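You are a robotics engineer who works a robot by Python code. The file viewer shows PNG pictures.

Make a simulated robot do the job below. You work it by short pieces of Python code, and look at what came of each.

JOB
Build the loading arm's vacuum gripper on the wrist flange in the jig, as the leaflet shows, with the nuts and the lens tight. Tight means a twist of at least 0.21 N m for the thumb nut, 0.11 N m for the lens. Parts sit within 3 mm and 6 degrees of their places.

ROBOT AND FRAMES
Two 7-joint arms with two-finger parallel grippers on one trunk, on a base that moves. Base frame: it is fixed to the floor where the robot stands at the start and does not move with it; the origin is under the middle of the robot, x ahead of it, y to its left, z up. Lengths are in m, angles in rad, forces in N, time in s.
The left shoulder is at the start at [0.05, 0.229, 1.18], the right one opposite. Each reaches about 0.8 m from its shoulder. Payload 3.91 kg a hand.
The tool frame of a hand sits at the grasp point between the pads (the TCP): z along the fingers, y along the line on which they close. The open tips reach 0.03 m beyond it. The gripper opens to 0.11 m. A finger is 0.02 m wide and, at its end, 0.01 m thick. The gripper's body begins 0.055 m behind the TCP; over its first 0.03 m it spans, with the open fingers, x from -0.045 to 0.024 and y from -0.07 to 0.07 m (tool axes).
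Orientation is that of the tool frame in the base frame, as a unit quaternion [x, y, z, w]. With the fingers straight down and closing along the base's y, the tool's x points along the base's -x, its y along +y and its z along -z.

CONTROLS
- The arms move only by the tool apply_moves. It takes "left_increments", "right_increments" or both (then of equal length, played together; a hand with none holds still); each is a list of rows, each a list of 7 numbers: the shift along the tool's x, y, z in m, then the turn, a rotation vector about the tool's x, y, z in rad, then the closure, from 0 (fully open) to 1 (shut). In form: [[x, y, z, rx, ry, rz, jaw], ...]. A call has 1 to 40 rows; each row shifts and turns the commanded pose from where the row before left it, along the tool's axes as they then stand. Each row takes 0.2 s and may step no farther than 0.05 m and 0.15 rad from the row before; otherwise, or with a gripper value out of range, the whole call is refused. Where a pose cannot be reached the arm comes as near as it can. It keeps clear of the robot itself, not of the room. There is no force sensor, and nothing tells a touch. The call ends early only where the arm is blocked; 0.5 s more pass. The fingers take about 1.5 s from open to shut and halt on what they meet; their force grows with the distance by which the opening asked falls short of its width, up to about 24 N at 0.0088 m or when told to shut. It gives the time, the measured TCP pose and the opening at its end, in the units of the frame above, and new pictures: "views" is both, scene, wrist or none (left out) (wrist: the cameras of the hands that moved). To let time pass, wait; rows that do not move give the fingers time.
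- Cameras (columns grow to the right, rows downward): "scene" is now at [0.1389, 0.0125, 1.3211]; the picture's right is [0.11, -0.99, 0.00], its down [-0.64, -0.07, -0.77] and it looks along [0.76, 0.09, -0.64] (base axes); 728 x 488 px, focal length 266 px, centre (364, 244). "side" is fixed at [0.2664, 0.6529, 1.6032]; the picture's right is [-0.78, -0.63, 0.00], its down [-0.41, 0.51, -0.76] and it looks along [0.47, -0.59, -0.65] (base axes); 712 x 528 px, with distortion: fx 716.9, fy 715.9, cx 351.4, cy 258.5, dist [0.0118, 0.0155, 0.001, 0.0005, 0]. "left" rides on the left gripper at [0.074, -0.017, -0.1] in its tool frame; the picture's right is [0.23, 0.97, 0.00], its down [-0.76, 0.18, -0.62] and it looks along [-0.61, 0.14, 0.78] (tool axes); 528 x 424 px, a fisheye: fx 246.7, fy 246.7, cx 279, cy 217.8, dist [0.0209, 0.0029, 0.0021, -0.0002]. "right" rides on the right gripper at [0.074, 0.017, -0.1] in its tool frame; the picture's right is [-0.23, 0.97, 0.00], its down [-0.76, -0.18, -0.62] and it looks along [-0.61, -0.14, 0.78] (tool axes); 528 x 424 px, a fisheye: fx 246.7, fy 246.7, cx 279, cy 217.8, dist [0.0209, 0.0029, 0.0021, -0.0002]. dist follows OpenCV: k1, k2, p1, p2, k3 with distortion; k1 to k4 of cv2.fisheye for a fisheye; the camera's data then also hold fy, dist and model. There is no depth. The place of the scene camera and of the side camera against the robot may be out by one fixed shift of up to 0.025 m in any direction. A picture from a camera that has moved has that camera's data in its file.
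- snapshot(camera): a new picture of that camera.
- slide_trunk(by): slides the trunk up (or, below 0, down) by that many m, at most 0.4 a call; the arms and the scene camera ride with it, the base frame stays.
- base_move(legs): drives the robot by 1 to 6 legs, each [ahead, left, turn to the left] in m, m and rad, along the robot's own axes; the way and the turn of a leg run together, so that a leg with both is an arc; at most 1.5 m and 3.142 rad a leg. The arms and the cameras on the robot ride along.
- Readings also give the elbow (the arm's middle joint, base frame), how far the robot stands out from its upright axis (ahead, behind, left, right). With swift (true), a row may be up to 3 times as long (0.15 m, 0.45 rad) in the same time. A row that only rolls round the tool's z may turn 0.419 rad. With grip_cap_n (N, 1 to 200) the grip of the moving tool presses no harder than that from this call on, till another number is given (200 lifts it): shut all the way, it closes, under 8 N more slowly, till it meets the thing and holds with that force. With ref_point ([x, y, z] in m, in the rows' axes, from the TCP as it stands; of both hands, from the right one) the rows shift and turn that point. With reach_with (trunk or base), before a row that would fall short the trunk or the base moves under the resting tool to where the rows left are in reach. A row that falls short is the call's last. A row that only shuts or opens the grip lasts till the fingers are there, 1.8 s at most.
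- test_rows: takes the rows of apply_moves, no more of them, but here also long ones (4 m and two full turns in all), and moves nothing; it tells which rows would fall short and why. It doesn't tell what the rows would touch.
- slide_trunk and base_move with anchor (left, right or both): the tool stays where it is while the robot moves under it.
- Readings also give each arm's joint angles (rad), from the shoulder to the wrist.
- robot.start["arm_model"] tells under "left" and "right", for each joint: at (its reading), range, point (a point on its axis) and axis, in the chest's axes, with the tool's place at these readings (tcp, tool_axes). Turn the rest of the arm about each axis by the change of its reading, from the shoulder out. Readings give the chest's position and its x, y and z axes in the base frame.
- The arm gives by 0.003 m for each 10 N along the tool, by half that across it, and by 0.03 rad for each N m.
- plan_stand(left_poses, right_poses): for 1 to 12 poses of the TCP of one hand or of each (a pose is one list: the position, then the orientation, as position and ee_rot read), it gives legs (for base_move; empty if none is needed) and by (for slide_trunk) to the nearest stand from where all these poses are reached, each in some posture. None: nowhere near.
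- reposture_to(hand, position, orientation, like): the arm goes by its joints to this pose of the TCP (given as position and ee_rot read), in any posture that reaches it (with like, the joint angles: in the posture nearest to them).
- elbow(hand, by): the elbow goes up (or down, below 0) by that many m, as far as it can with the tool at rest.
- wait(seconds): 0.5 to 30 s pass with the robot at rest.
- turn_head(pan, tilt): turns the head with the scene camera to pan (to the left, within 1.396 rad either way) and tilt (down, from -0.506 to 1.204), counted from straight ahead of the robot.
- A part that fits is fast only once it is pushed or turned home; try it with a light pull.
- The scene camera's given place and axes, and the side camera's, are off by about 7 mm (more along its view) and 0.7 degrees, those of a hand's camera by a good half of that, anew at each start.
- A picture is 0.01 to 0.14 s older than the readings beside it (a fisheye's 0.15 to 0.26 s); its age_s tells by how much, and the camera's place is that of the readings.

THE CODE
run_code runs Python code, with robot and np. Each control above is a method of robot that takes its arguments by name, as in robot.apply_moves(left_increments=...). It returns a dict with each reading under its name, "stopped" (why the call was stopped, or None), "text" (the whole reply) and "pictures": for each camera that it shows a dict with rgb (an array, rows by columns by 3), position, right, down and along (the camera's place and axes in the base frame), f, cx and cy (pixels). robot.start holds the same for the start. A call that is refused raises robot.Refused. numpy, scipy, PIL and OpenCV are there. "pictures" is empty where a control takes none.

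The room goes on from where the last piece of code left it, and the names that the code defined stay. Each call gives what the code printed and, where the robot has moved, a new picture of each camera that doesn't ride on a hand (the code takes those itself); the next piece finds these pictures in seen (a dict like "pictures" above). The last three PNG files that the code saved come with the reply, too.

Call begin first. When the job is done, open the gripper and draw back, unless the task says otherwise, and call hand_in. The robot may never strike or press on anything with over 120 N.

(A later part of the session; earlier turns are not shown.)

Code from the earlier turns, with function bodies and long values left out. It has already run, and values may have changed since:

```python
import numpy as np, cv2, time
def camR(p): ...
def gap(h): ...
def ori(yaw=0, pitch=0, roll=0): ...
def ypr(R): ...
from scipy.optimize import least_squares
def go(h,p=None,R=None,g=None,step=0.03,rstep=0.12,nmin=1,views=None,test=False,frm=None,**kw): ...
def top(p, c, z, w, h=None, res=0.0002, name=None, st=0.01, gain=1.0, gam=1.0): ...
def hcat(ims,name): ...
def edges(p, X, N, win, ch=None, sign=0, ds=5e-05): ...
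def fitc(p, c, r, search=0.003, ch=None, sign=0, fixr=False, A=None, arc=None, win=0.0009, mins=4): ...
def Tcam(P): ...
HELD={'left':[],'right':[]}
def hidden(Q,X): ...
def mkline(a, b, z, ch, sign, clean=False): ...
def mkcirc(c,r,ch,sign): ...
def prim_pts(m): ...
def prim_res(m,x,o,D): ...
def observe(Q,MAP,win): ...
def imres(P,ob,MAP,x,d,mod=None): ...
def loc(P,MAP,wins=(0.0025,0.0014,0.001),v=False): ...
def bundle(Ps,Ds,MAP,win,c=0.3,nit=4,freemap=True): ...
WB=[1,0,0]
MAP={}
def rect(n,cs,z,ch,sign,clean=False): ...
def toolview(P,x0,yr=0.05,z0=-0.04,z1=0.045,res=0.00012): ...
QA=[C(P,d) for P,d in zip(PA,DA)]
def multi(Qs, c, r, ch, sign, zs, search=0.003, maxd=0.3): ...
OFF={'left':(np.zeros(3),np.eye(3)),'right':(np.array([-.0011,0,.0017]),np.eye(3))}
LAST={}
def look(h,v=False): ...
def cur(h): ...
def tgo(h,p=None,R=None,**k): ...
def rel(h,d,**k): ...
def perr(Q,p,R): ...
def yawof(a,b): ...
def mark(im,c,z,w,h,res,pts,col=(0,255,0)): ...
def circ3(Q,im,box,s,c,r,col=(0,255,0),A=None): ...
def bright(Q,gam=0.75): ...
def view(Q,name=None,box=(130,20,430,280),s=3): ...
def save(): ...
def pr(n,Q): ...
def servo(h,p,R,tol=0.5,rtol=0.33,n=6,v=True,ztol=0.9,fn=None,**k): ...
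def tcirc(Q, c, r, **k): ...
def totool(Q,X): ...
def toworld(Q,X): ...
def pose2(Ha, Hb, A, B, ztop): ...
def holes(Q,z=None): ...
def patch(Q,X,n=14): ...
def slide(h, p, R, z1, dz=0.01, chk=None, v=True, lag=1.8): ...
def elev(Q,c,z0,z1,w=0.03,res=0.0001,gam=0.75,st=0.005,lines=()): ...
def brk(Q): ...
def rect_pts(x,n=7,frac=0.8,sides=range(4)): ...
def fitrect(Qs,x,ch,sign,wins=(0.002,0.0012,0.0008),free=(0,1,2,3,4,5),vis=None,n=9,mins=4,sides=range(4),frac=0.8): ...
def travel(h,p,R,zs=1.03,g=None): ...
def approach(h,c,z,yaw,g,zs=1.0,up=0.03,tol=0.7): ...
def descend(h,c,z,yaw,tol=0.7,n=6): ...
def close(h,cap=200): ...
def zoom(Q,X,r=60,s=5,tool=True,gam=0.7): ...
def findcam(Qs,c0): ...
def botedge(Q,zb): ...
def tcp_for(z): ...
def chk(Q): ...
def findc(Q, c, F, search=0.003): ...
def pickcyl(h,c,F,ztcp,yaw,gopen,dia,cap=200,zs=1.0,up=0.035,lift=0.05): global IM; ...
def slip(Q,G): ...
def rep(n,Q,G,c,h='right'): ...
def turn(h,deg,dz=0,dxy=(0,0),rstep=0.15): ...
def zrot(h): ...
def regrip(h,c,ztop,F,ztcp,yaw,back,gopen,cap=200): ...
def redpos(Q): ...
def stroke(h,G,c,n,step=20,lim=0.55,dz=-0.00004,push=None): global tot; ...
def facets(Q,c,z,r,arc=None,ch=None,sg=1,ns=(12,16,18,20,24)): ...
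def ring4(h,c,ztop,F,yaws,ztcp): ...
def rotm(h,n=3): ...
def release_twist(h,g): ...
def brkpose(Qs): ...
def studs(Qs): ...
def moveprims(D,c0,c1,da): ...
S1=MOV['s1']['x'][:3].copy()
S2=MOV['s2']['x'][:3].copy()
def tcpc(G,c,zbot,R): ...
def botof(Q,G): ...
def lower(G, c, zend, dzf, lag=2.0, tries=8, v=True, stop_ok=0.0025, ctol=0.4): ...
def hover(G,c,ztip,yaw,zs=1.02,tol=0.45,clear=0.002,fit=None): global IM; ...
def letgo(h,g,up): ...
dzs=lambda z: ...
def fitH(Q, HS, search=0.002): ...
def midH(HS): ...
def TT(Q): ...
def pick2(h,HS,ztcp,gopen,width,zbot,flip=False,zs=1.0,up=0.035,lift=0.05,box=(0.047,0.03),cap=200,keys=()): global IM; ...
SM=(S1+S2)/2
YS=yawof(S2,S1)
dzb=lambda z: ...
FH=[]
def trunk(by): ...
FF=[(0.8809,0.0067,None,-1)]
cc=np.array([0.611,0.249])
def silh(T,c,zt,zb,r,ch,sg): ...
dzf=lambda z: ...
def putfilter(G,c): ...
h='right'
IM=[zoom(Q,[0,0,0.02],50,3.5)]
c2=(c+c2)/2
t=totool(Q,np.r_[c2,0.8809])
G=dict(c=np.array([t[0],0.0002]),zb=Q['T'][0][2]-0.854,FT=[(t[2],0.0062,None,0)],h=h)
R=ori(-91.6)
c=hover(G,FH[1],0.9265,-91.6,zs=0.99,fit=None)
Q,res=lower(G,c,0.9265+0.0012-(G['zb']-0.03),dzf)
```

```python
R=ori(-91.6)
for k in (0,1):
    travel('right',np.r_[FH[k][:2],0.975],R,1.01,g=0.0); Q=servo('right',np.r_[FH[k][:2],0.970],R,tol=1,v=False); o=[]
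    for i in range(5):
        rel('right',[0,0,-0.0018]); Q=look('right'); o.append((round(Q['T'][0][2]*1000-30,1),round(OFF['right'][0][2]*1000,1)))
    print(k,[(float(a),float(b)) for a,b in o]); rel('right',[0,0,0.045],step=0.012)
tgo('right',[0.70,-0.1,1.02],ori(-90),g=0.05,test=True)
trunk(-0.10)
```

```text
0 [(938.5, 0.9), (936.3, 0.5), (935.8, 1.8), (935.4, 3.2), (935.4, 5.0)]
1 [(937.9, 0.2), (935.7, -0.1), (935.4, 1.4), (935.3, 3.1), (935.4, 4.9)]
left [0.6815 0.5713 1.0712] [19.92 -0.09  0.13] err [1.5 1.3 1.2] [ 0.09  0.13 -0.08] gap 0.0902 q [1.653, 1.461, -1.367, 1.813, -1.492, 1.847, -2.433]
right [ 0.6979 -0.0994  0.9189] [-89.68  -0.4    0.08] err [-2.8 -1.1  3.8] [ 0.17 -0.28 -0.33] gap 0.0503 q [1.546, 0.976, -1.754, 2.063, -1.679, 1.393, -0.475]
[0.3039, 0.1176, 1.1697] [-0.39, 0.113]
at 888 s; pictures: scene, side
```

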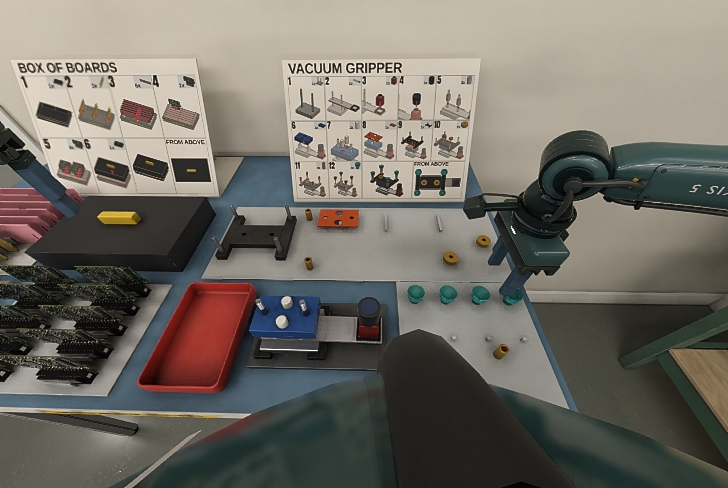

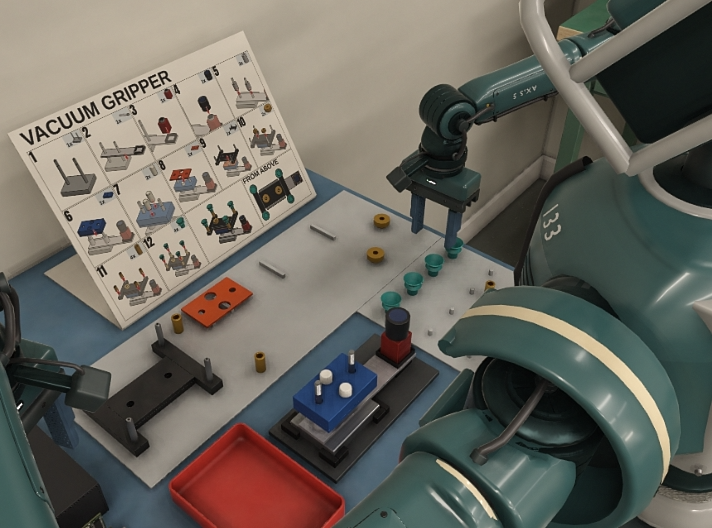

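```python
rel('right',[0,0,0.11],step=0.02); go('right',[0.70,-0.16,1.04],test=True)
tgo('left',[0.74,0.40,1.04],ori(60),test=True)
tgo('left',[0.80,0.22,0.97],ori(0,10),g=0.07,test=True); Qa=look('left',True)
tgo('left',[0.86,0.22,0.97],ori(90),test=True); Qb=look('left',True)
gm=np.array([0.8762,0.1964])
hcat([top(Qa,gm,0.8657,0.12,0.1,res=0.00017),top(Qb,gm,0.8657,0.12,0.1,res=0.00017)],'a.png')
fitrect([Qa,Qb],[0.8762,0.1964,0.8657,np.radians(-1),0.056,0.09],[1,-.5,-.5],-1,vis='far',free=(0,1,3,4,5))
```

```text
loc n 194 / 200 med 0.11 d [ 0.34 -0.72  0.55] [ 0.02 -0.04 -0.1 ] sd [0.22 0.2  0.24]
loc n 203 / 207 med 0.11 d [-0.31 -0.6  -0.03] [-0.02 -0.   -0.02] sd [0.21 0.21 0.15]
rect [871.6  305.44 865.7 ] ang -1.32 size [  71.3  -127.74] n 18 med 0.14
at 899 s; pictures: scene, side, a.png
```

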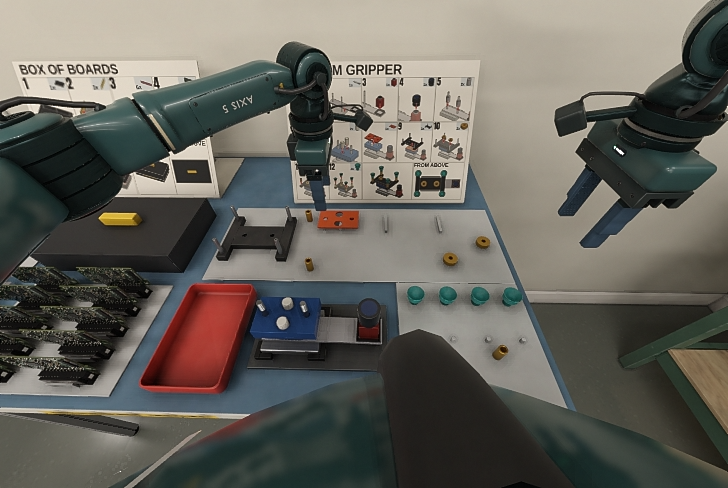

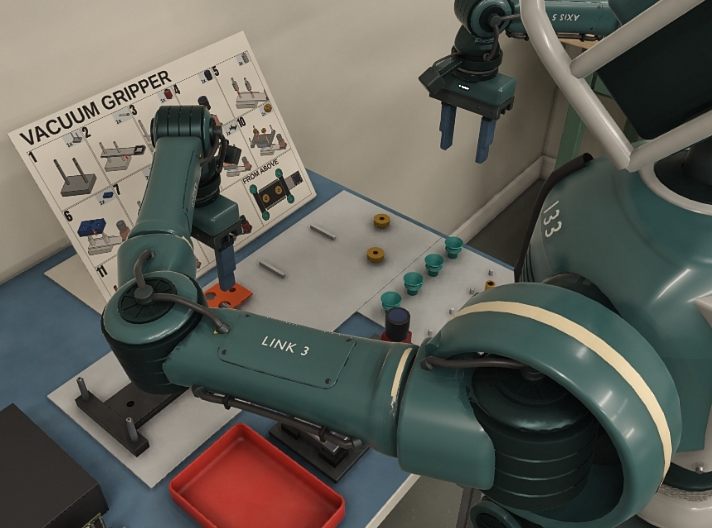

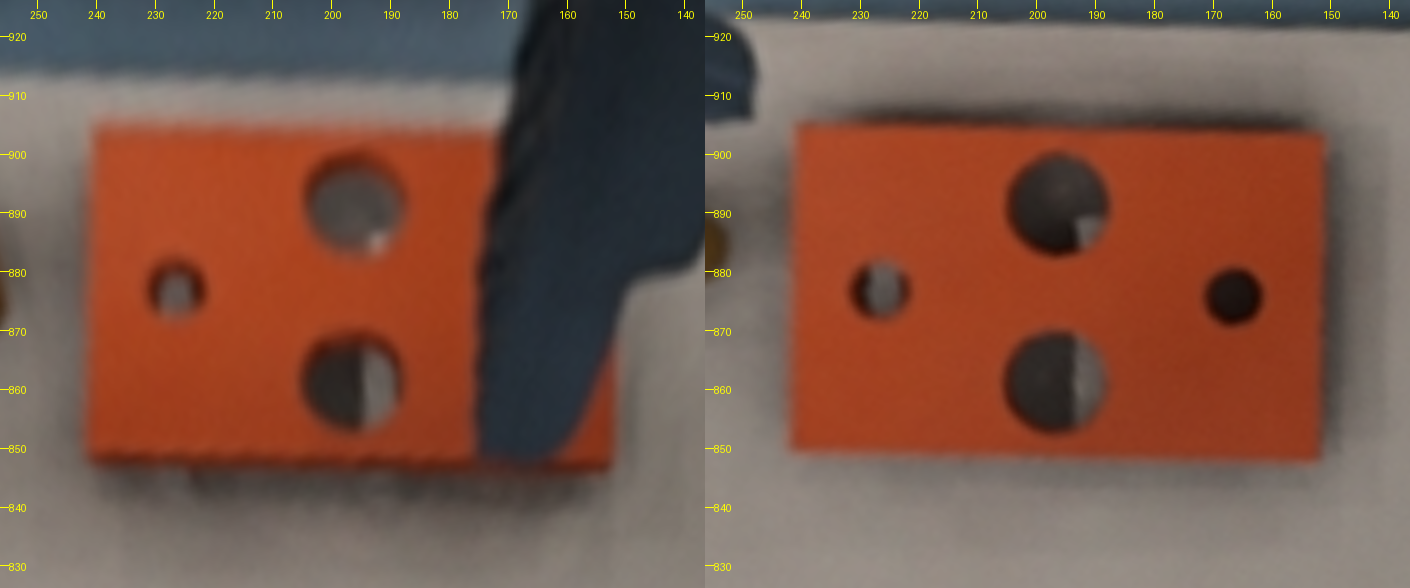

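```python
src=open('lib17.py').read().replace("keys=()):","keys=(),off=np.zeros(3)):").replace("approach(h,midH(HS),","approach(h,midH(HS)+off,").replace("descend(h,midH(H2),","descend(h,midH(H2)+off,").replace("HELD[h]=[([-box[0],-box[1],HT[0][0][2]-0.002],[box[0],box[1],zb+0.002])]","m=midH(HT); HELD[h]=[([m[0]-box[0],-box[1],HT[0][0][2]-0.002],[m[0]+box[0],box[1],zb+0.002])]")
open('lib17.py','w').write(src); exec(src)
HG=[(MAP[k]['x'][:3].copy(),MAP[k]['x'][3]+0.0002,[1,-.5,-.5],1) for k in ('g2','g1','g3','g4')]
G=pick2('left',HG,0.889,0.072,0.0555,0.8627,zs=0.97,keys=('g1','g2','g3','g4'),off=np.array([0.0002,0.012,0])); print(G['c'],G['zb'],G['ang'])
```

```text
holes 4 shift [0.14 0.25] turn 0.05 res 0.04
at grasp [-0.31  0.68  0.54] [ 0.15 -0.    0.01]
   holes 4 shift [-0.12 -0.47] turn -0.03 res 0.15
gap 0.0552 T [0.8763 0.2109 0.8893] [89.08 -0.01 -0.32]
   holes 4 shift [-0.75  0.18] turn -0.03 res 0.06
   holes 4 shift [ 0.23 -0.01] turn 0.02 res 0.06
[0.0142 0.0002] 0.026601337401523595 0.1153954986332767
at 915 s; pictures: scene, side, a.png
```

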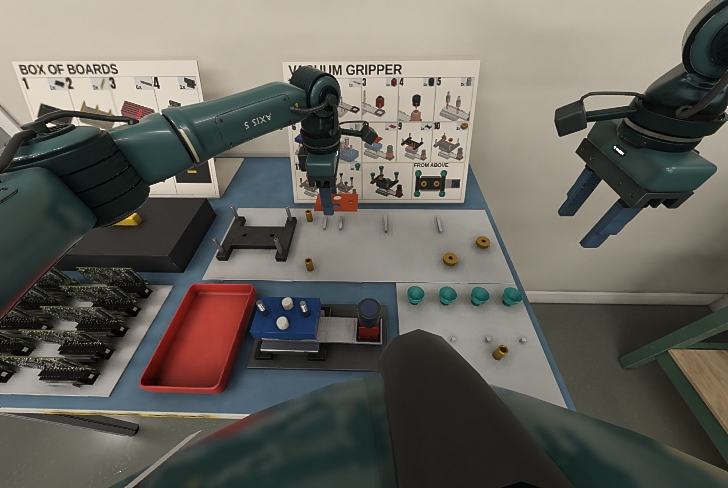

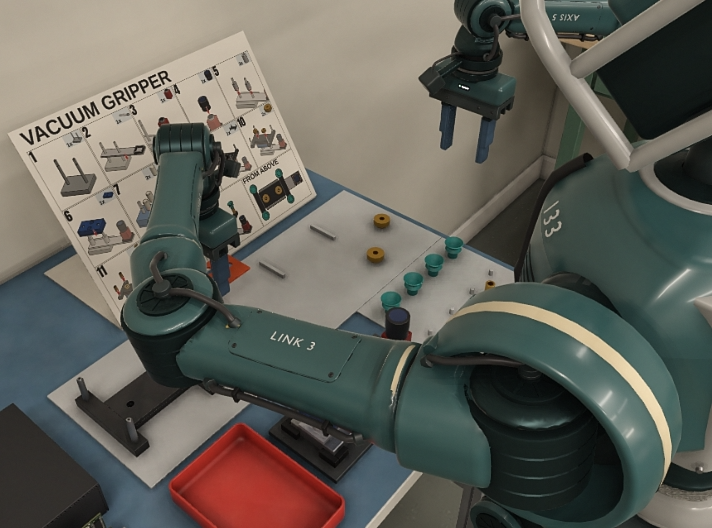

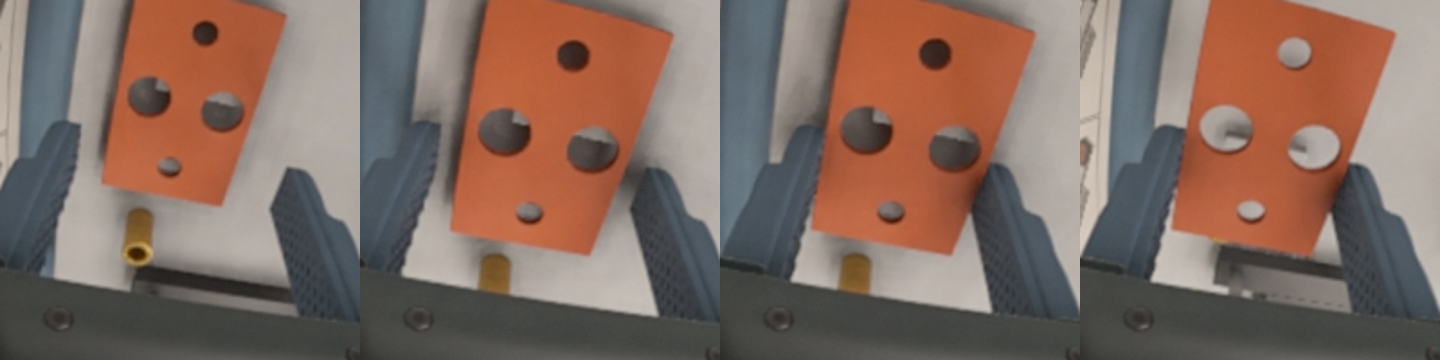

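```python
src=open('lib16.py').read().replace("ctol=0.4):","ctol=0.4,chk=None,clim=0.7):").replace("        if l>lag:\n","        if chk:\n            s=chk(Q); out[-1]+='[%.1f]'%s\n            if abs(s)>clim: res='TILT'; break\n        if l>lag:\n")
open('lib16.py','w').write(src); exec(src)
def edgechk(x,z,ys,ch,sg):
    def raw(Q):
        X=np.array([[x,y,z] for y in ys]); off,s_=edges(Tcam(Q),X,np.tile([-1.,0,0],(len(ys),1)),0.003,ch,sg); return float(np.median(off))*1000
    r0=raw(LAST[G['h']]); print('edge',r0); return lambda Q: raw(Q)-r0
chk=edgechk(G['c'][0]-0.045,G['HT'][0][0][2],[-.022,-.018,-.014,.014,.018,.022],[1,-.5,-.5],-1)
yaw=YS+180+G['ang']
dzg=lambda z: 0.0015 if z>0.956 else (0.004 if z>0.9465 else 0.0015)
c=hover(G,SM,0.9605,yaw,zs=1.01,clear=0.002)
Q,res=lower(G,c,0.9295,dzg,lag=1.7,chk=chk,stop_ok=0.001); IM=[zoom(Q,[0.01,0,0.02],100,3)]; hcat(IM,'b.png')
```

```text
edge 0.4443006169678753
hover [ 0.36 -0.15] 962.1 [88.63  0.01  0.12]
962.1(0.4,-0.2|0.0)[-0.8]
TILT
at 925 s; pictures: scene, side, b.png
```

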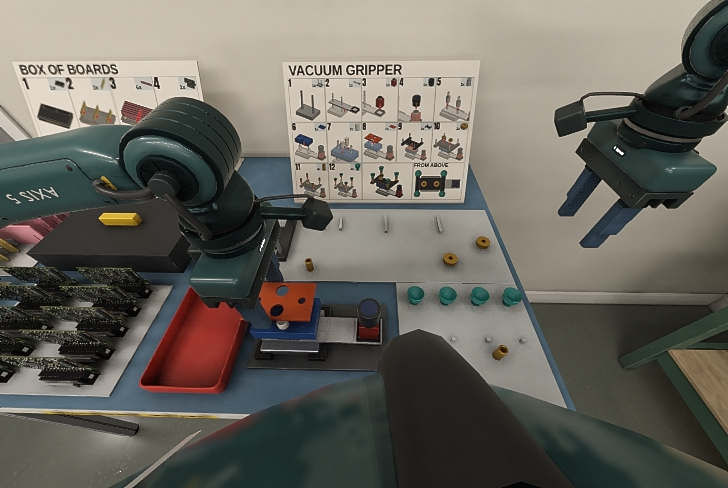

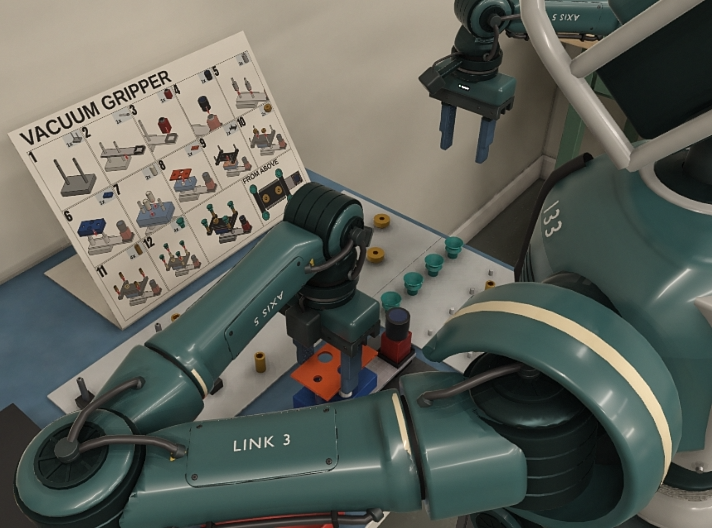

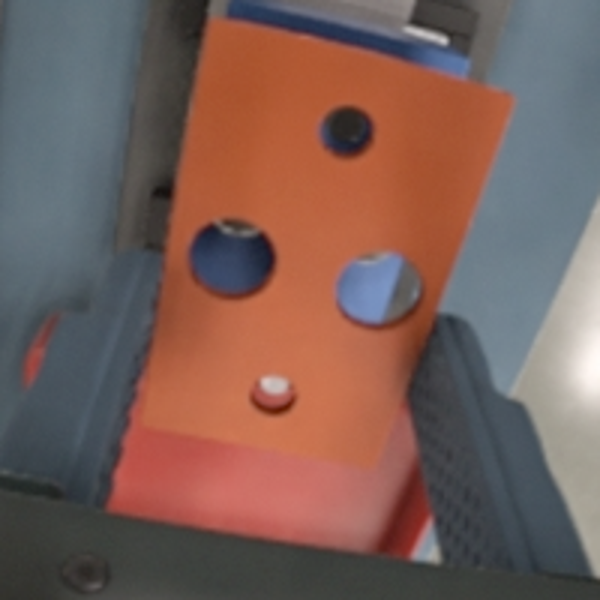

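```python
print(midH(fitH(TT(Q),G['HT'])))
def widthchk(xs,hw,z,ch,sg):
    def raw(Q):
        w=0
        for s_ in (-1,1):
            X=np.array([[x,s_*hw,z] for x in xs]); off,_=edges(Tcam(Q),X,np.tile([0,s_,0.],(len(xs),1)),0.002,ch,sg); w+=float(np.median(off))*1000
        return w/(2*hw/(z+0.106))
    r0=raw(LAST[G['h']]); print('w',r0); return lambda Q: raw(Q)-r0
chk=widthchk(np.linspace(0.044,0.056,9),0.028,G['HT'][0][0][2],[1,-.5,-.5],-1)
Q,res=lower(G,c,0.9295,dzg,lag=1.7,chk=chk,clim=1.2,stop_ok=0.001); IM=[zoom(Q,[0.01,0,0.02],100,3)]; hcat(IM,'b.png')
```

```text
holes 4 shift [-0.12 -0.03] turn -0.06 res 0.29
[0.014  0.0001 0.0235]
w 0.2432409312700948
962.1(0.4,-0.2|0.0)[0.0] 961.2(0.4,-0.1|0.6)[0.0] 959.3(0.5,0.1|0.2)[-0.0] 958.2(0.3,-0.0|0.5)[-0.0] 956.4(-0.1,0.3|-0.1)[-0.1] 955.4(-0.3,0.5|0.4)[-0.3] 951.2(-0.1,0.5|0.1)[-0.2] 946.0(-0.1,-1.2|-1.2)[-0.3] 944.7(-0.2,0.1|-0.9)[-0.3] 943.4(-0.1,-0.1|-0.2)[-0.4] 941.8(-0.1,-0.3|0.0)[-0.3] 940.1(0.2,-0.1|-0.2)[-0.2] 938.4(0.5,0.9|-0.4)[-0.3] 936.7(-0.5,1.0|-0.6)[-0.3] 935.8(0.4,-0.2|0.3)[-0.3] 933.8(0.5,-0.1|-0.2)[-0.3] 931.5(-0.6,-0.2|-0.9)[-0.3] 930.4(0.5,-0.2|-0.4)[-0.3] 930.5(-0.5,-0.4|1.1)[-0.3]
down
at 944 s; pictures: scene, side, b.png
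```

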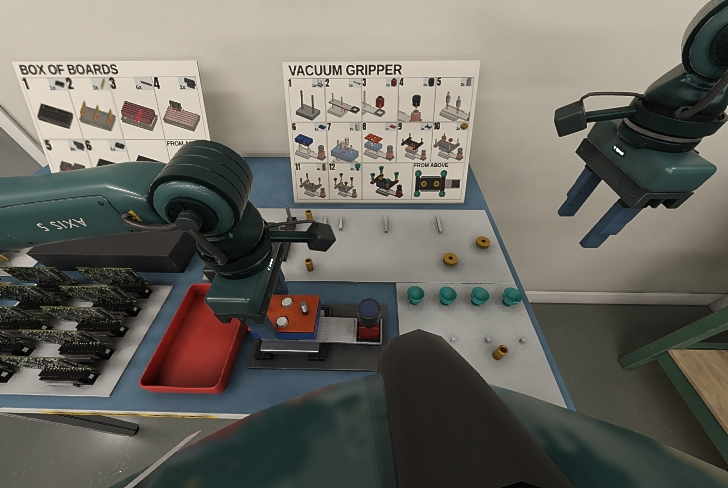

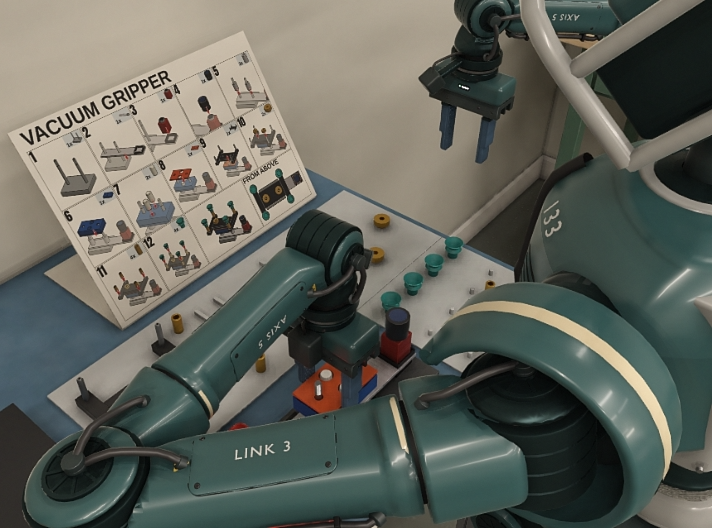

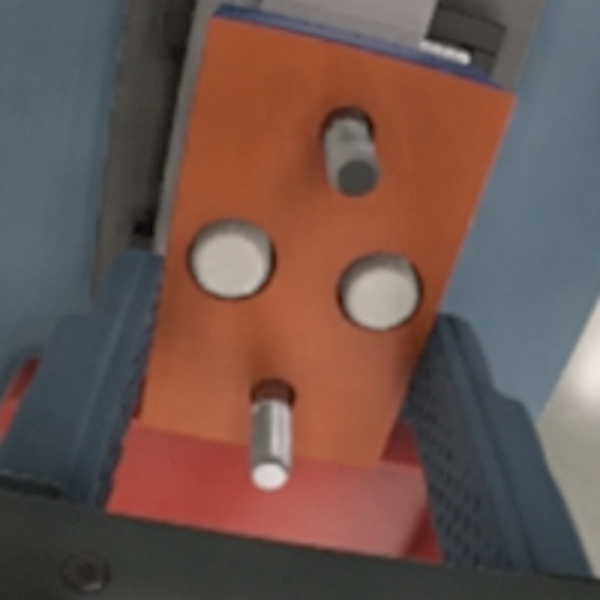

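```python
rel('left',[0,0,0.0007]); letgo('left',0.07,0.055)
BV=[look('left')]
for p_,y in [([0.61,0.32,1.01],90),([0.68,0.25,1.01],0)]:
    tgo('left',p_,ori(y),test=True); BV.append(look('left'))
gk=fitrect(BV,[SM[0],SM[1],0.9297,np.radians(YS+90),0.056,0.09],[1,-.5,-.5],-1,vis='far',free=(0,1,2,3),sides=(0,1,2,3))
for k in (0,1): print(multi(BV,FH[k],0.0066,[0,.5,.5],-1,[0.937]))
FV=[]
for p_,y in [([0.86,0.365,0.98],0),([0.82,0.365,0.96],0),([0.82,0.38,0.97],90),([0.82,0.44,0.97],90)]:
    tgo('left',p_,ori(y),test=True); FV.append(look('left'))
fm=np.array([0.8227,0.365])
hcat([top(FV[0],fm,0.8688,0.17,0.15,res=0.00025,gam=0.7),top(FV[3],fm,0.8688,0.17,0.15,res=0.00025,gam=0.7)],'a.png')
print(multi(FV+QA,np.array([.82215,.335]),0.0046,None,1,[0.8688]),multi(FV+QA,np.array([.82326,.395]),0.0046,None,1,[0.8688]))
```

```text
rect [610.84 249.23 930.55] ang -1.81 size [56. 90.] n 95 med 0.18
(3, array([625.85, 248.23, 939.14]), np.float64(6.78), np.float64(0.22))
(3, array([595.63, 249.19, 938.75]), np.float64(7.05), np.float64(0.2))
(15, array([822.11, 334.96, 869.01]), np.float64(4.6), np.float64(0.3)) (10, array([823.2 , 394.72, 868.99]), np.float64(4.59), np.float64(0.29))
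at 961 s; pictures: scene, side, b.png, a.png
```

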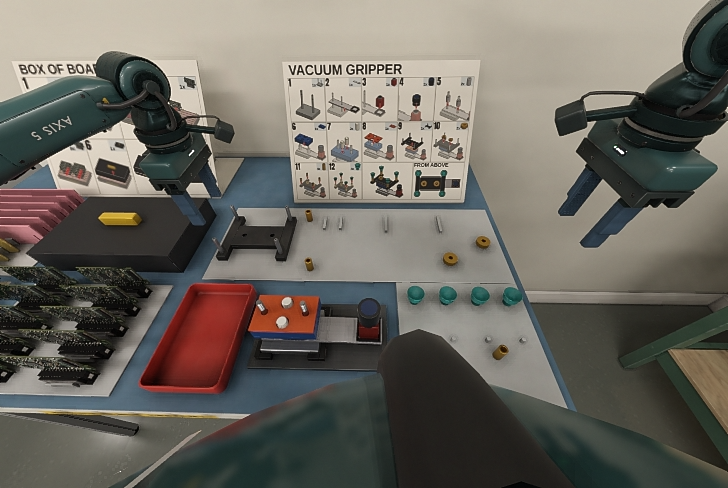

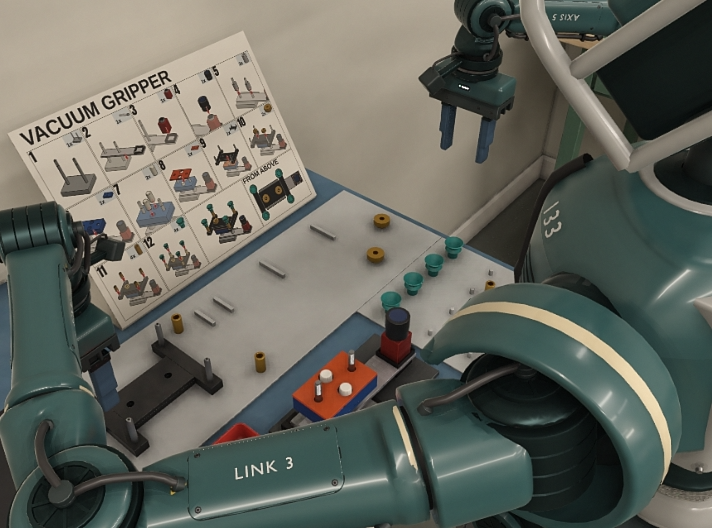

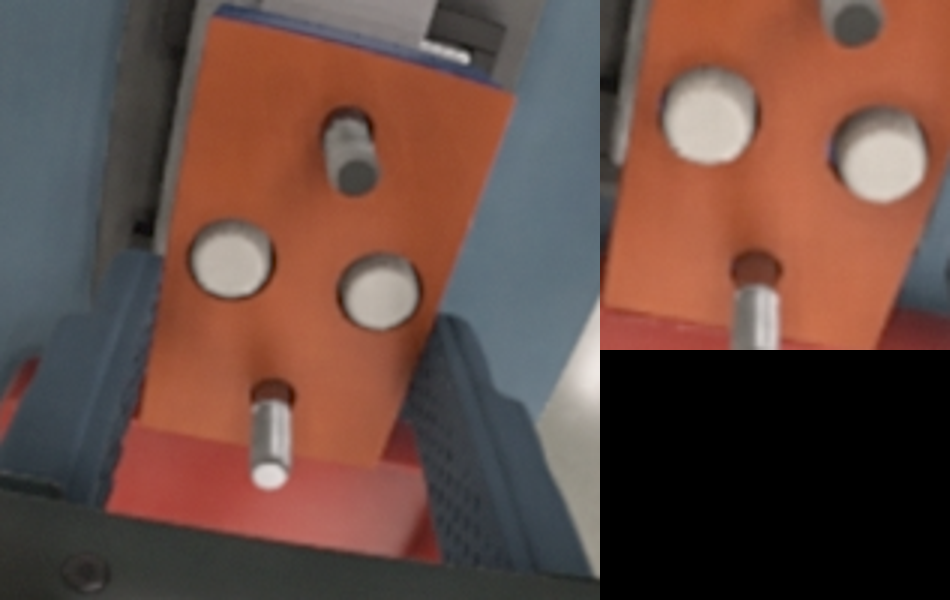

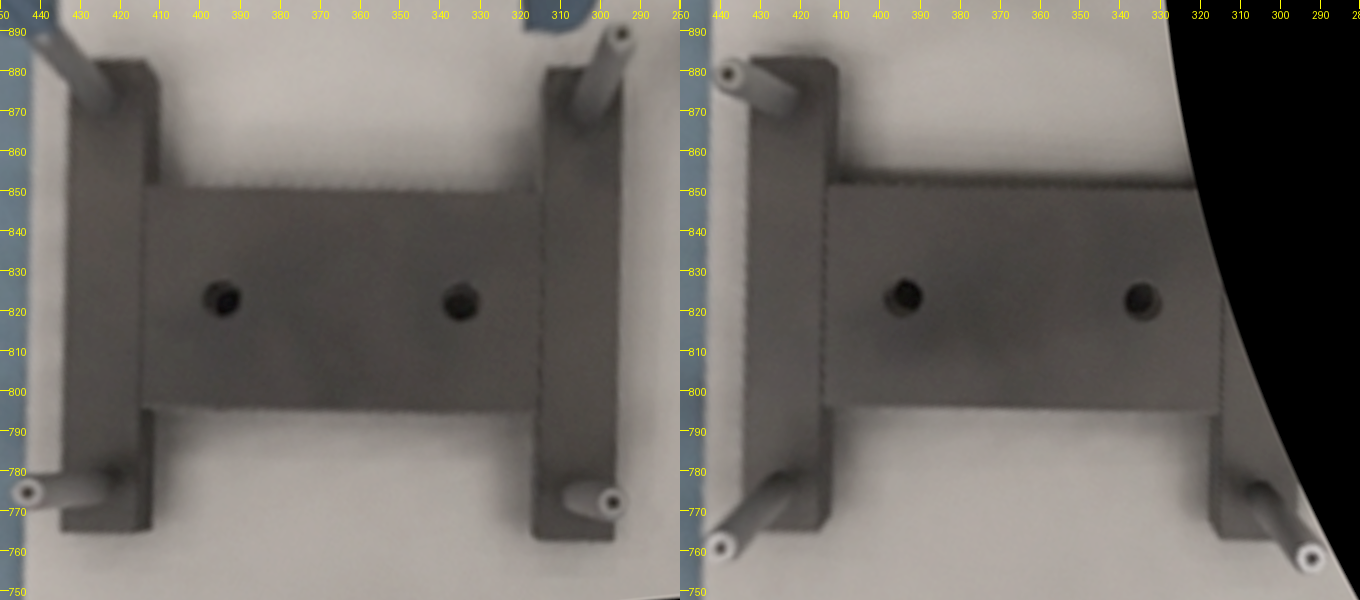

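```python
HF=[(np.array([.82213,.3350,.8688]),0.0046,None,1),(np.array([.82323,.3949,.8688]),0.0046,None,1)]
G=pick2('left',HF,0.888,0.074,0.056,0.854,zs=0.97,up=0.04,box=(0.071,0.062),lift=0.06); print(G['c'],G['zb'],G['ang'],G['HT'],OFF['left'])
```

```text
holes 2 shift [-0.01 -0.37] turn -0.09 res 0.01
at grasp [ 0.19 -0.1  -0.3 ] [-0.15 -0.25 -0.25]
   holes 2 shift [0.08 0.17] turn -0.04 res 0.06
gap 0.0559 T [0.8229 0.3646 0.8878] [88.64 -0.14 -0.25]
   holes 2 shift [0.01 0.03] turn -0.08 res 0.11
   holes 2 shift [-0.02  0.02] turn 0.06 res 0.14
[-0.0002  0.0003] 0.03381781129752115 -0.1887612167982257 [(array([0.0297, 0.0002, 0.0191]), 0.0046, None, 1), (array([-0.0302,  0.0004,  0.0189]), 0.0046, None, 1)] (array([0.0021, 0.0015, 0.0013]), array([[ 1.    ,  0.0024, -0.0049],
       [-0.0024,  1.    ,  0.0059],
       [ 0.0049, -0.0059,  1.    ]]))
at 971 s; pictures: scene, side, a.png
```

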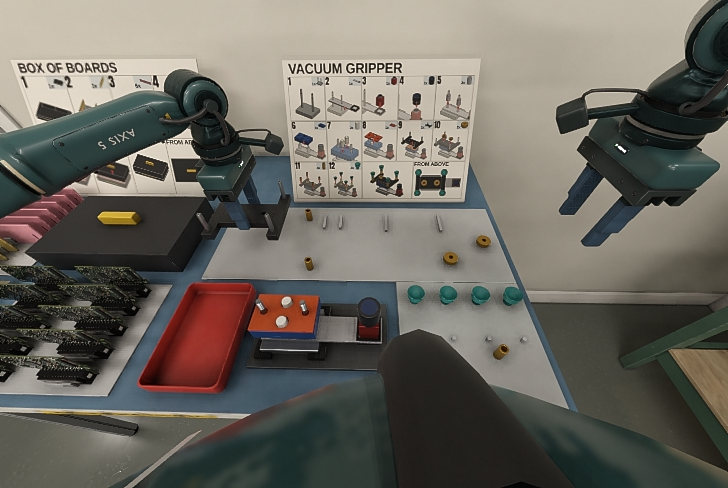

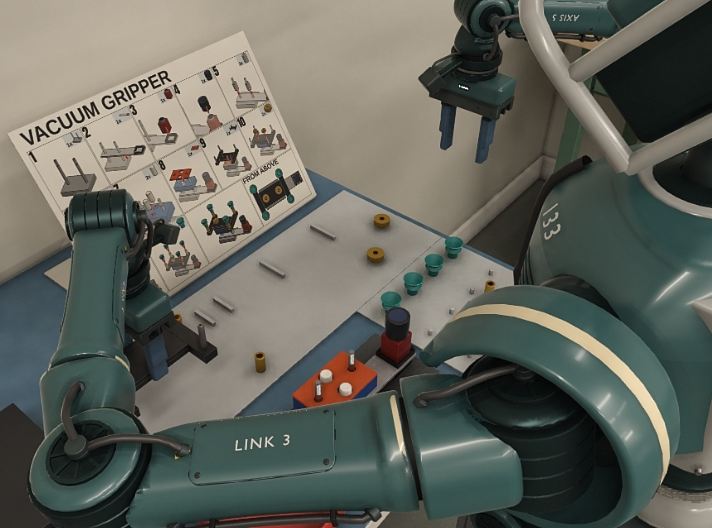

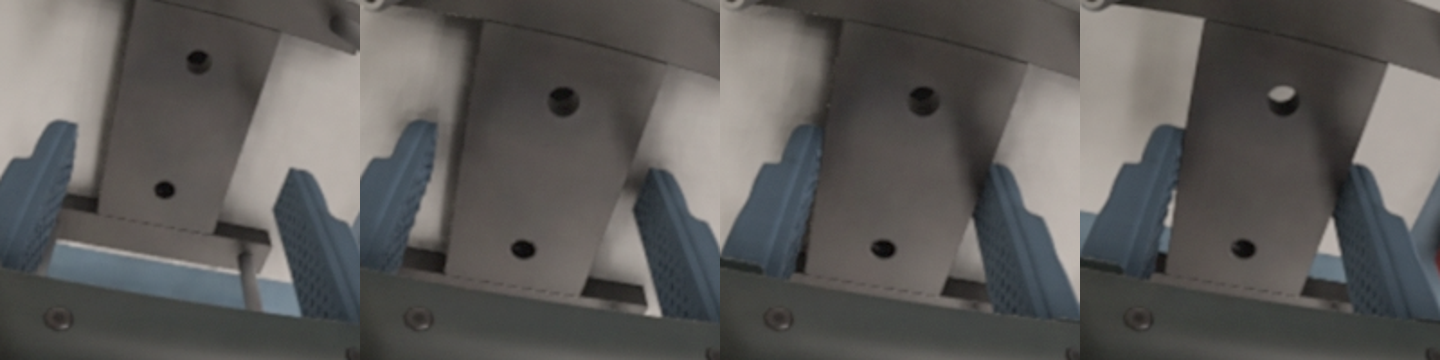

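```python
yaw=YS+180+G['ang']; R=ori(yaw)
travel('left',tcpc(G,SM,0.975,R),R,1.02); Q=servo('left',tcpc(G,SM,0.975,R),R,tol=1.0,v=False); Q=look('left',True); print([(k,len(sc)) for k,D,sc in Q['ob']])
view(Q,'a.png',(20,0,528,320),2.5)
```

```text
loc n 45 / 48 med 0.14 d [ 0.61 -0.01 -0.09] [-0.01 -0.05  0.03] sd [0.26 0.5  0.2 ]
[('An', 12), ('Af', 8), ('J1', 7), ('J3', 21)]
at 977 s; pictures: scene, side, a.png
```

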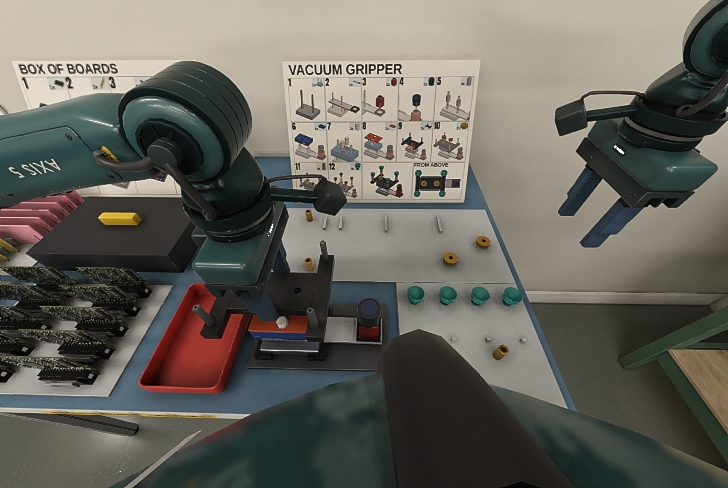

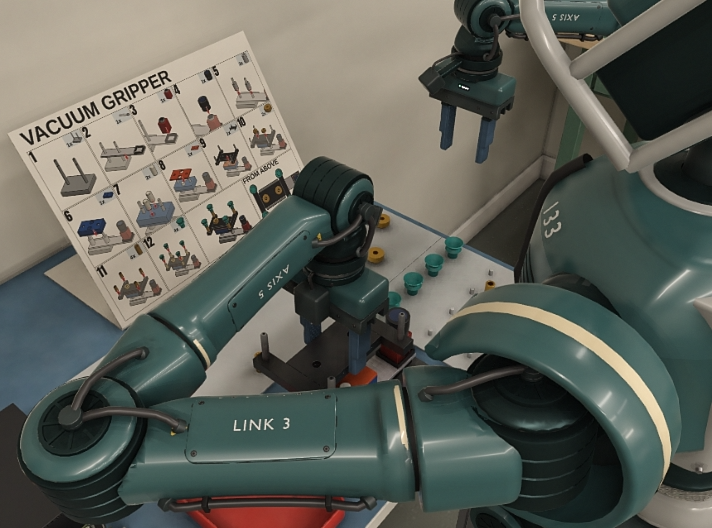

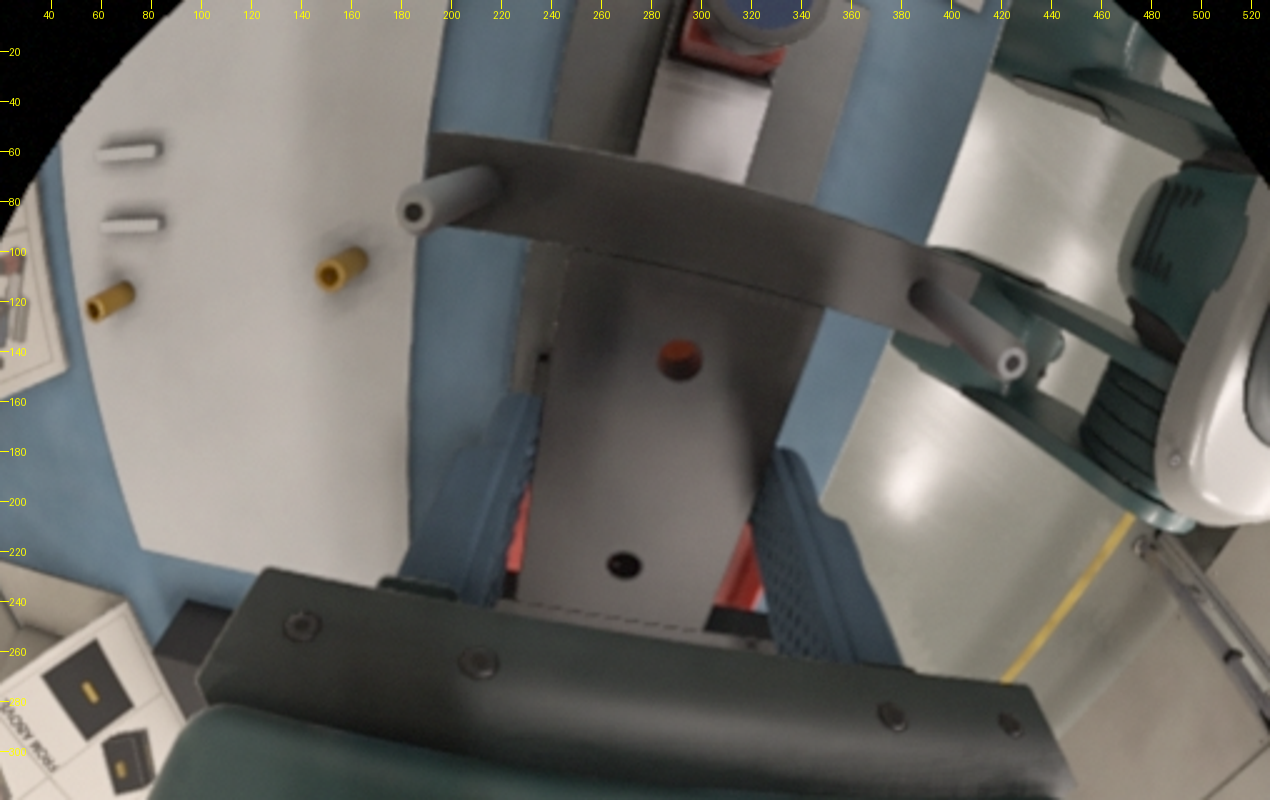

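```python
lib18 = r'''
def fitprim(m,Qs,wins=(0.004,0.002,0.001),free=None):
    free=list(range(len(m['x']))) if free is None else list(free)
    for w in wins:
        ob=[(Q,observe(Q,{'m':m},w)) for Q in Qs]; ob=[(Q['position'],o[0][1]@camR(Q).T,o[0][2]) for Q,o in ob if o]
        def f(v):
            x=m['x'].copy(); x[free]=v; return np.concatenate([prim_res(m,x,o,D)*sc for o,D,sc in ob])
        s=least_squares(f,m['x'][free],loss='cauchy',f_scale=0.3,x_scale=0.001); m['x'][free]=s.x
    print(np.round(m['x']*1000,2),len(ob),len(s.fun),round(np.median(np.abs(s.fun)),2)); return m
'''
open('lib18.py','w').write(lib18); exec(lib18)
hl=HELD['left']; HELD['left']=[]
MAP['Al']=fitprim(mkline((925,449),(722,452.5),.854,WB,-1),QA,wins=(0.006,0.003,0.001),free=(0,1))
for k,c_ in (('sl1',(.74402,.24422)),('sl2',(.88392,.26474))):
    MAP[k]=fitprim(mkcirc(np.r_[c_,.8815],.0043,None,1),QA,wins=(0.001,0.001))
    MAP[k+'o']=fitprim(mkcirc(np.r_[c_,.881],.007,[1,0,-1],-1),QA,wins=(0.001,0.001))
MAP['seat']=fitprim(mkline((624,147.3),(591,148.4),.880,None,1),BV,wins=(0.002,0.001),free=(0,1))
zt=G['HT'][0][0][2]
HELD['left']=[([-.071,-.03,zt-.002],[.071,.03,G['zb']+.002]),([.047,-.062,zt-.002],[.071,.062,G['zb']+.002]),([-.071,-.062,zt-.002],[-.047,.062,G['zb']+.002])]+[([.054,s_*.05-.006,zt-.04],[.066,s_*.05+.006,zt]) for s_ in (-1,1)]
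Q=look('left',True); print([(k,len(sc)) for k,D,sc in Q['ob']], botof(Q,G)-SM)
m=MAP.pop('seat'); Q=look('left',True); print(botof(Q,G)-SM); MAP['seat']=m
```

```text
[ -0.8   -0.89 854.  ] 17 369 0.17
[744.06 244.23 881.64   4.39] 49 723 0.15
[744.03 244.27 880.97   7.09] 52 699 0.18
[883.97 264.73 881.56   4.24] 28 400 0.16
[883.98 264.71 880.8    7.21] 29 392 0.22
[ -0.7    0.09 880.  ] 2 16 0.16
loc n 137 / 144 med 0.15 d [ 0.74  0.01 -0.18] [-0.04 -0.03 -0.07] sd [0.21 0.28 0.16]
[('An', 40), ('Af', 8), ('J1', 8), ('J3', 21), ('sl1', 16), ('sl1o', 16), ('sl2', 15), ('sl2o', 12), ('seat', 8)] [0.0006 0.0007 0.0147]
loc n 136 / 138 med 0.14 d [ 0.73 -0.22 -0.03] [-0.04 -0.03 -0.03] sd [0.21 0.31 0.17]
[0.0006 0.0004 0.0148]
at 978 s; pictures: scene, side
```

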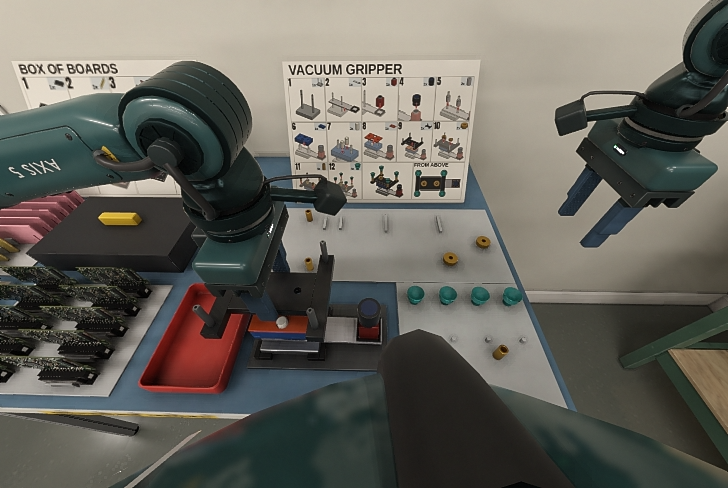

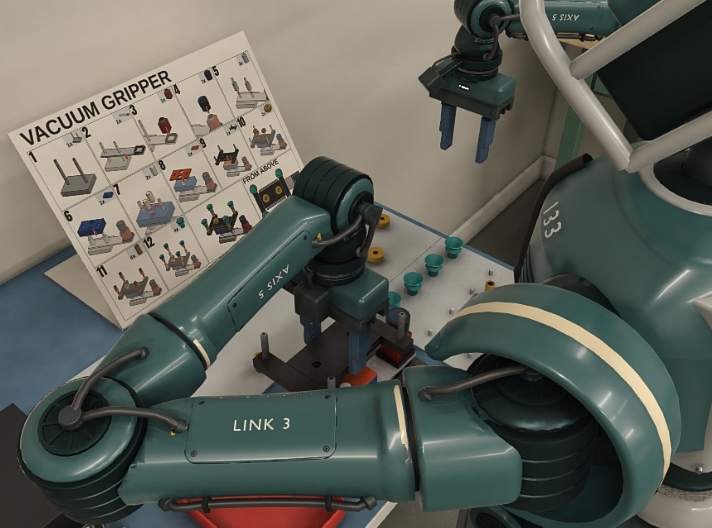

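```python
pm=[multi(FV+QA,np.array(c_),0.0019,None,1,[0.90,0.905,0.91],0.003) for c_ in ((.7718,.3059),(.8718,.3041),(.7740,.4259),(.874,.4241))]; print(pm)
zp=np.median([m[1][2] for m in pm if m])/1000; print(zp)
zpt=G['HT'][0][0][2]-(zp-0.8688)
def pinsep(Q):
    f=[fitc(Tcam(Q),[0.0598,s_*0.05,zpt],0.0019,search=0.003,sign=1) for s_ in (-1,1)]; return (f[1]['c'][1]-f[0]['c'][1])*1000/1.1
p0_=pinsep(Q); print(p0_*1.1); chk=lambda Q: pinsep(Q)-p0_
Q=servo('left',tcpc(G,SM,0.9628,R),R,tol=0.45,ztol=1.2,v=False,n=12,step=0.006); print(botof(Q,G)-SM,ypr(Q['T'][1]))
dzg=lambda z: 0.0015 if z>0.956 else (0.004 if z>0.9465 else 0.0015)
Q,res=lower(G,SM,0.9295,dzg,lag=1.7,chk=chk,clim=1.2,stop_ok=0.0012); IM=[zoom(Q,[0.01,0,0.02],120,2.5)]; hcat(IM,'b.png')
```

```text
[(26, array([773.82, 305.97, 908.92]), np.float64(1.21), np.float64(0.22)), (14, array([869.75, 304.17, 909.17]), np.float64(1.3), np.float64(0.21)), (4, array([775.97, 425.27, 909.62]), np.float64(1.13), np.float64(0.25)), (4, array([871.88, 423.72, 909.29]), np.float64(1.16), np.float64(0.31))]
0.90923
95.27710127645376
[-0.0002  0.0003  0.0025] [88.2211 -0.1693  0.1747]
963.0(-0.2,0.3|0.0)[0.0] 961.6(-0.1,0.7|0.1)[0.0] 961.2(-0.9,0.3|1.2)[0.0] 959.1(-0.1,0.4|0.6)[0.0] 958.0(0.2,0.6|0.6)[0.0] 956.3(0.3,0.6|-0.0)[0.0] 954.5(0.5,-0.2|-0.4)[0.0] 950.2(0.5,-0.2|-0.5)[0.0] 946.2(-0.1,-0.2|-0.5)[0.0] 944.2(-0.2,-0.5|-0.7)[0.0] 942.1(0.0,1.0|-1.1)[0.0] 940.6(0.1,0.7|-0.9)[-0.0] 940.7(0.0,0.7|1.3)[0.0] 939.5(-0.8,0.1|1.6)[0.0] 937.8(-0.6,0.3|1.4)[0.0] 936.3(-0.6,-0.3|1.4)[-0.0] 934.3(0.5,-0.8|0.9)[0.0] 933.6(-0.5,-0.9|1.7)[0.0] 933.4(0.7,0.8|1.5)[-0.0] 931.5(-0.3,-0.3|1.1)[-0.0] 931.0(-0.3,-0.3|1.1)[0.0] 931.0(-0.3,-0.5|0.7)[-0.0] 930.0(0.6,-0.5|0.2)[-0.0]
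down
at 1002 s; pictures: scene, side, b.png
```

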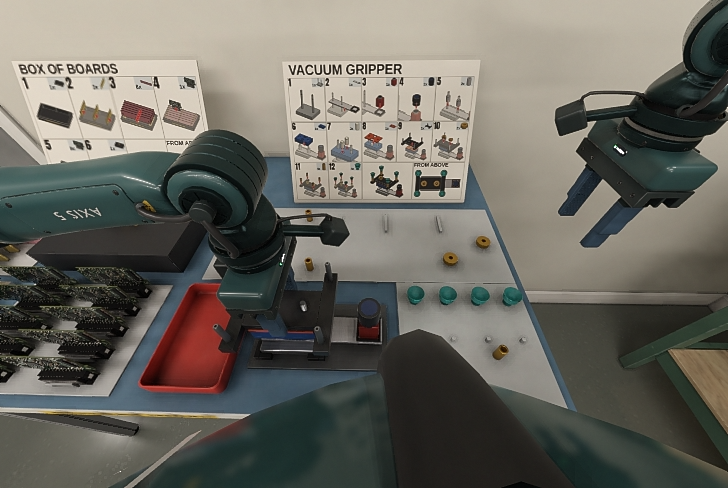

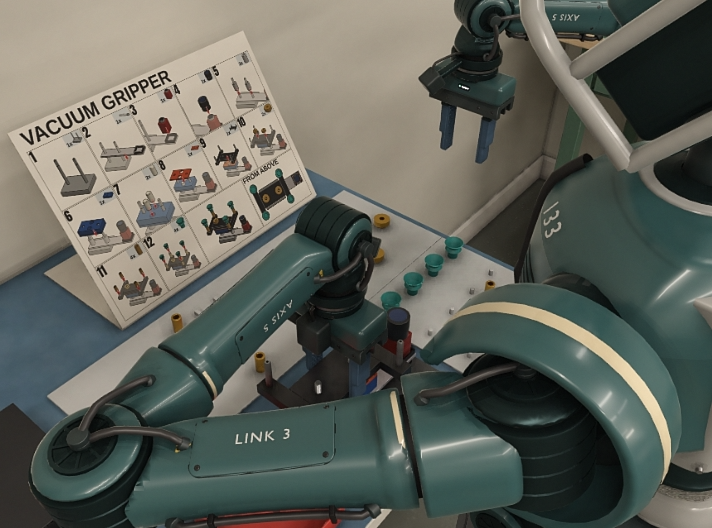

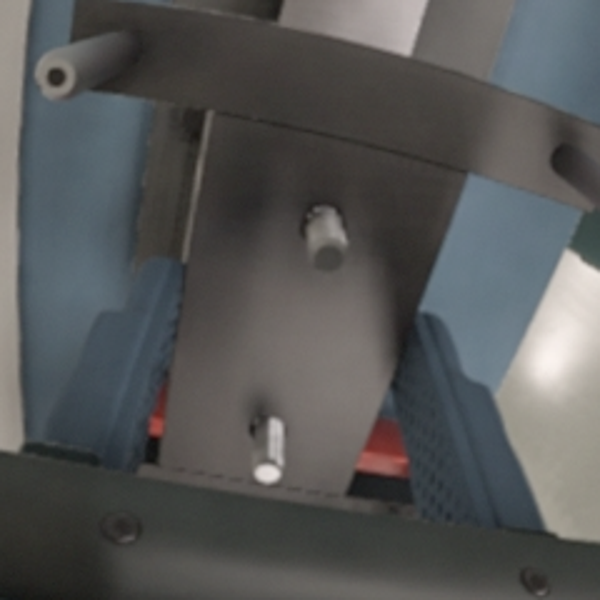

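```python
for d in (-0.0015,-0.0015,0.003):
    rel('left',[0,0,d]); Q=look('left'); print(np.round(botof(Q,G)*1000,2),round(OFF['left'][0][2]*1000,2),round(chk(Q),2))
letgo('left',0.07,0.08)
LV=[look('left')]
tgo('left',[0.70,0.36,1.05],ori(60),test=True)
tgo('left',[0.68,0.57,1.08],ori(20),test=True)
tgo('right',[0.66,0.1,1.04],ori(-90),g=0.06,test=True)
BV=[]
for p_,y in [([0.61,0.17,1.035],-91),([0.61,0.25,1.035],-91),([0.68,0.25,1.035],0),([0.63,0.25,1.035],0),([0.62,0.26,1.035],-180)]:
    try: tgo('right',p_,ori(y),test=True); BV.append(look('right'))
    except Exception as e: print(e)
def pinfit(Qs):
    uy=(S1-S2)/np.linalg.norm(S1-S2); ux=np.array([uy[1],-uy[0],0]); out=[]
    for a,b in ((1,1),(-1,1),(1,-1),(-1,-1)):
        c_=SM+a*0.048*ux+b*0.06*uy; m=multi(Qs,c_,0.0013,None,1,[0.9847],0.003); print(a,b,np.round(c_[:2]*1000,2),m); out.append(m[1]/1000 if m else None)
    return out
PIN=pinfit(BV); print(studs(BV))
top(BV[2],SM,0.9445,0.2,0.16,res=0.0002,name='a.png',gam=0.7)
```

```text
[611.5  248.6  929.93] 2.67 -0.04
[611.48 248.52 930.  ] 4.24 -0.04
[611.54 248.9  930.14] 1.38 -0.03
1 1 [660.76 307.73] (3, array([661.31, 307.86, 984.78]), np.float64(1.21), np.float64(0.2))
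-1 1 [564.8  310.45] (2, array([565.43, 310.1 , 984.81]), np.float64(1.24), np.float64(0.18))
1 -1 [657.35 187.78] (3, array([658.42, 187.86, 984.59]), np.float64(1.2), np.float64(0.1))
-1 -1 [561.39 190.5 ] (4, array([562.51, 190.4 , 984.69]), np.float64(1.15), np.float64(0.2))
[(array([611.81, 278.9 ]), np.float64(3.08), 1.0), (array([612.05, 279.06]), np.float64(2.98), 0.94), (array([612.06, 279.42]), np.float64(3.12), 0.67), (array([612.09, 278.97]), np.float64(2.95), 0.62), (array([611.96, 279.33]), np.float64(3.07), 1.0)]
[(array([610.52, 218.83]), np.float64(3.06), 0.71), (array([610.54, 219.28]), np.float64(3.02), 1.0), (array([610.91, 219.16]), np.float64(3.07), 0.73), (array([610.53, 218.99]), np.float64(2.93), 0.65)]
[array([0.612 , 0.2791, 0.9605]), array([0.6106, 0.2191, 0.9605])]
at 1029 s; pictures: scene, side, b.png, a.png
```

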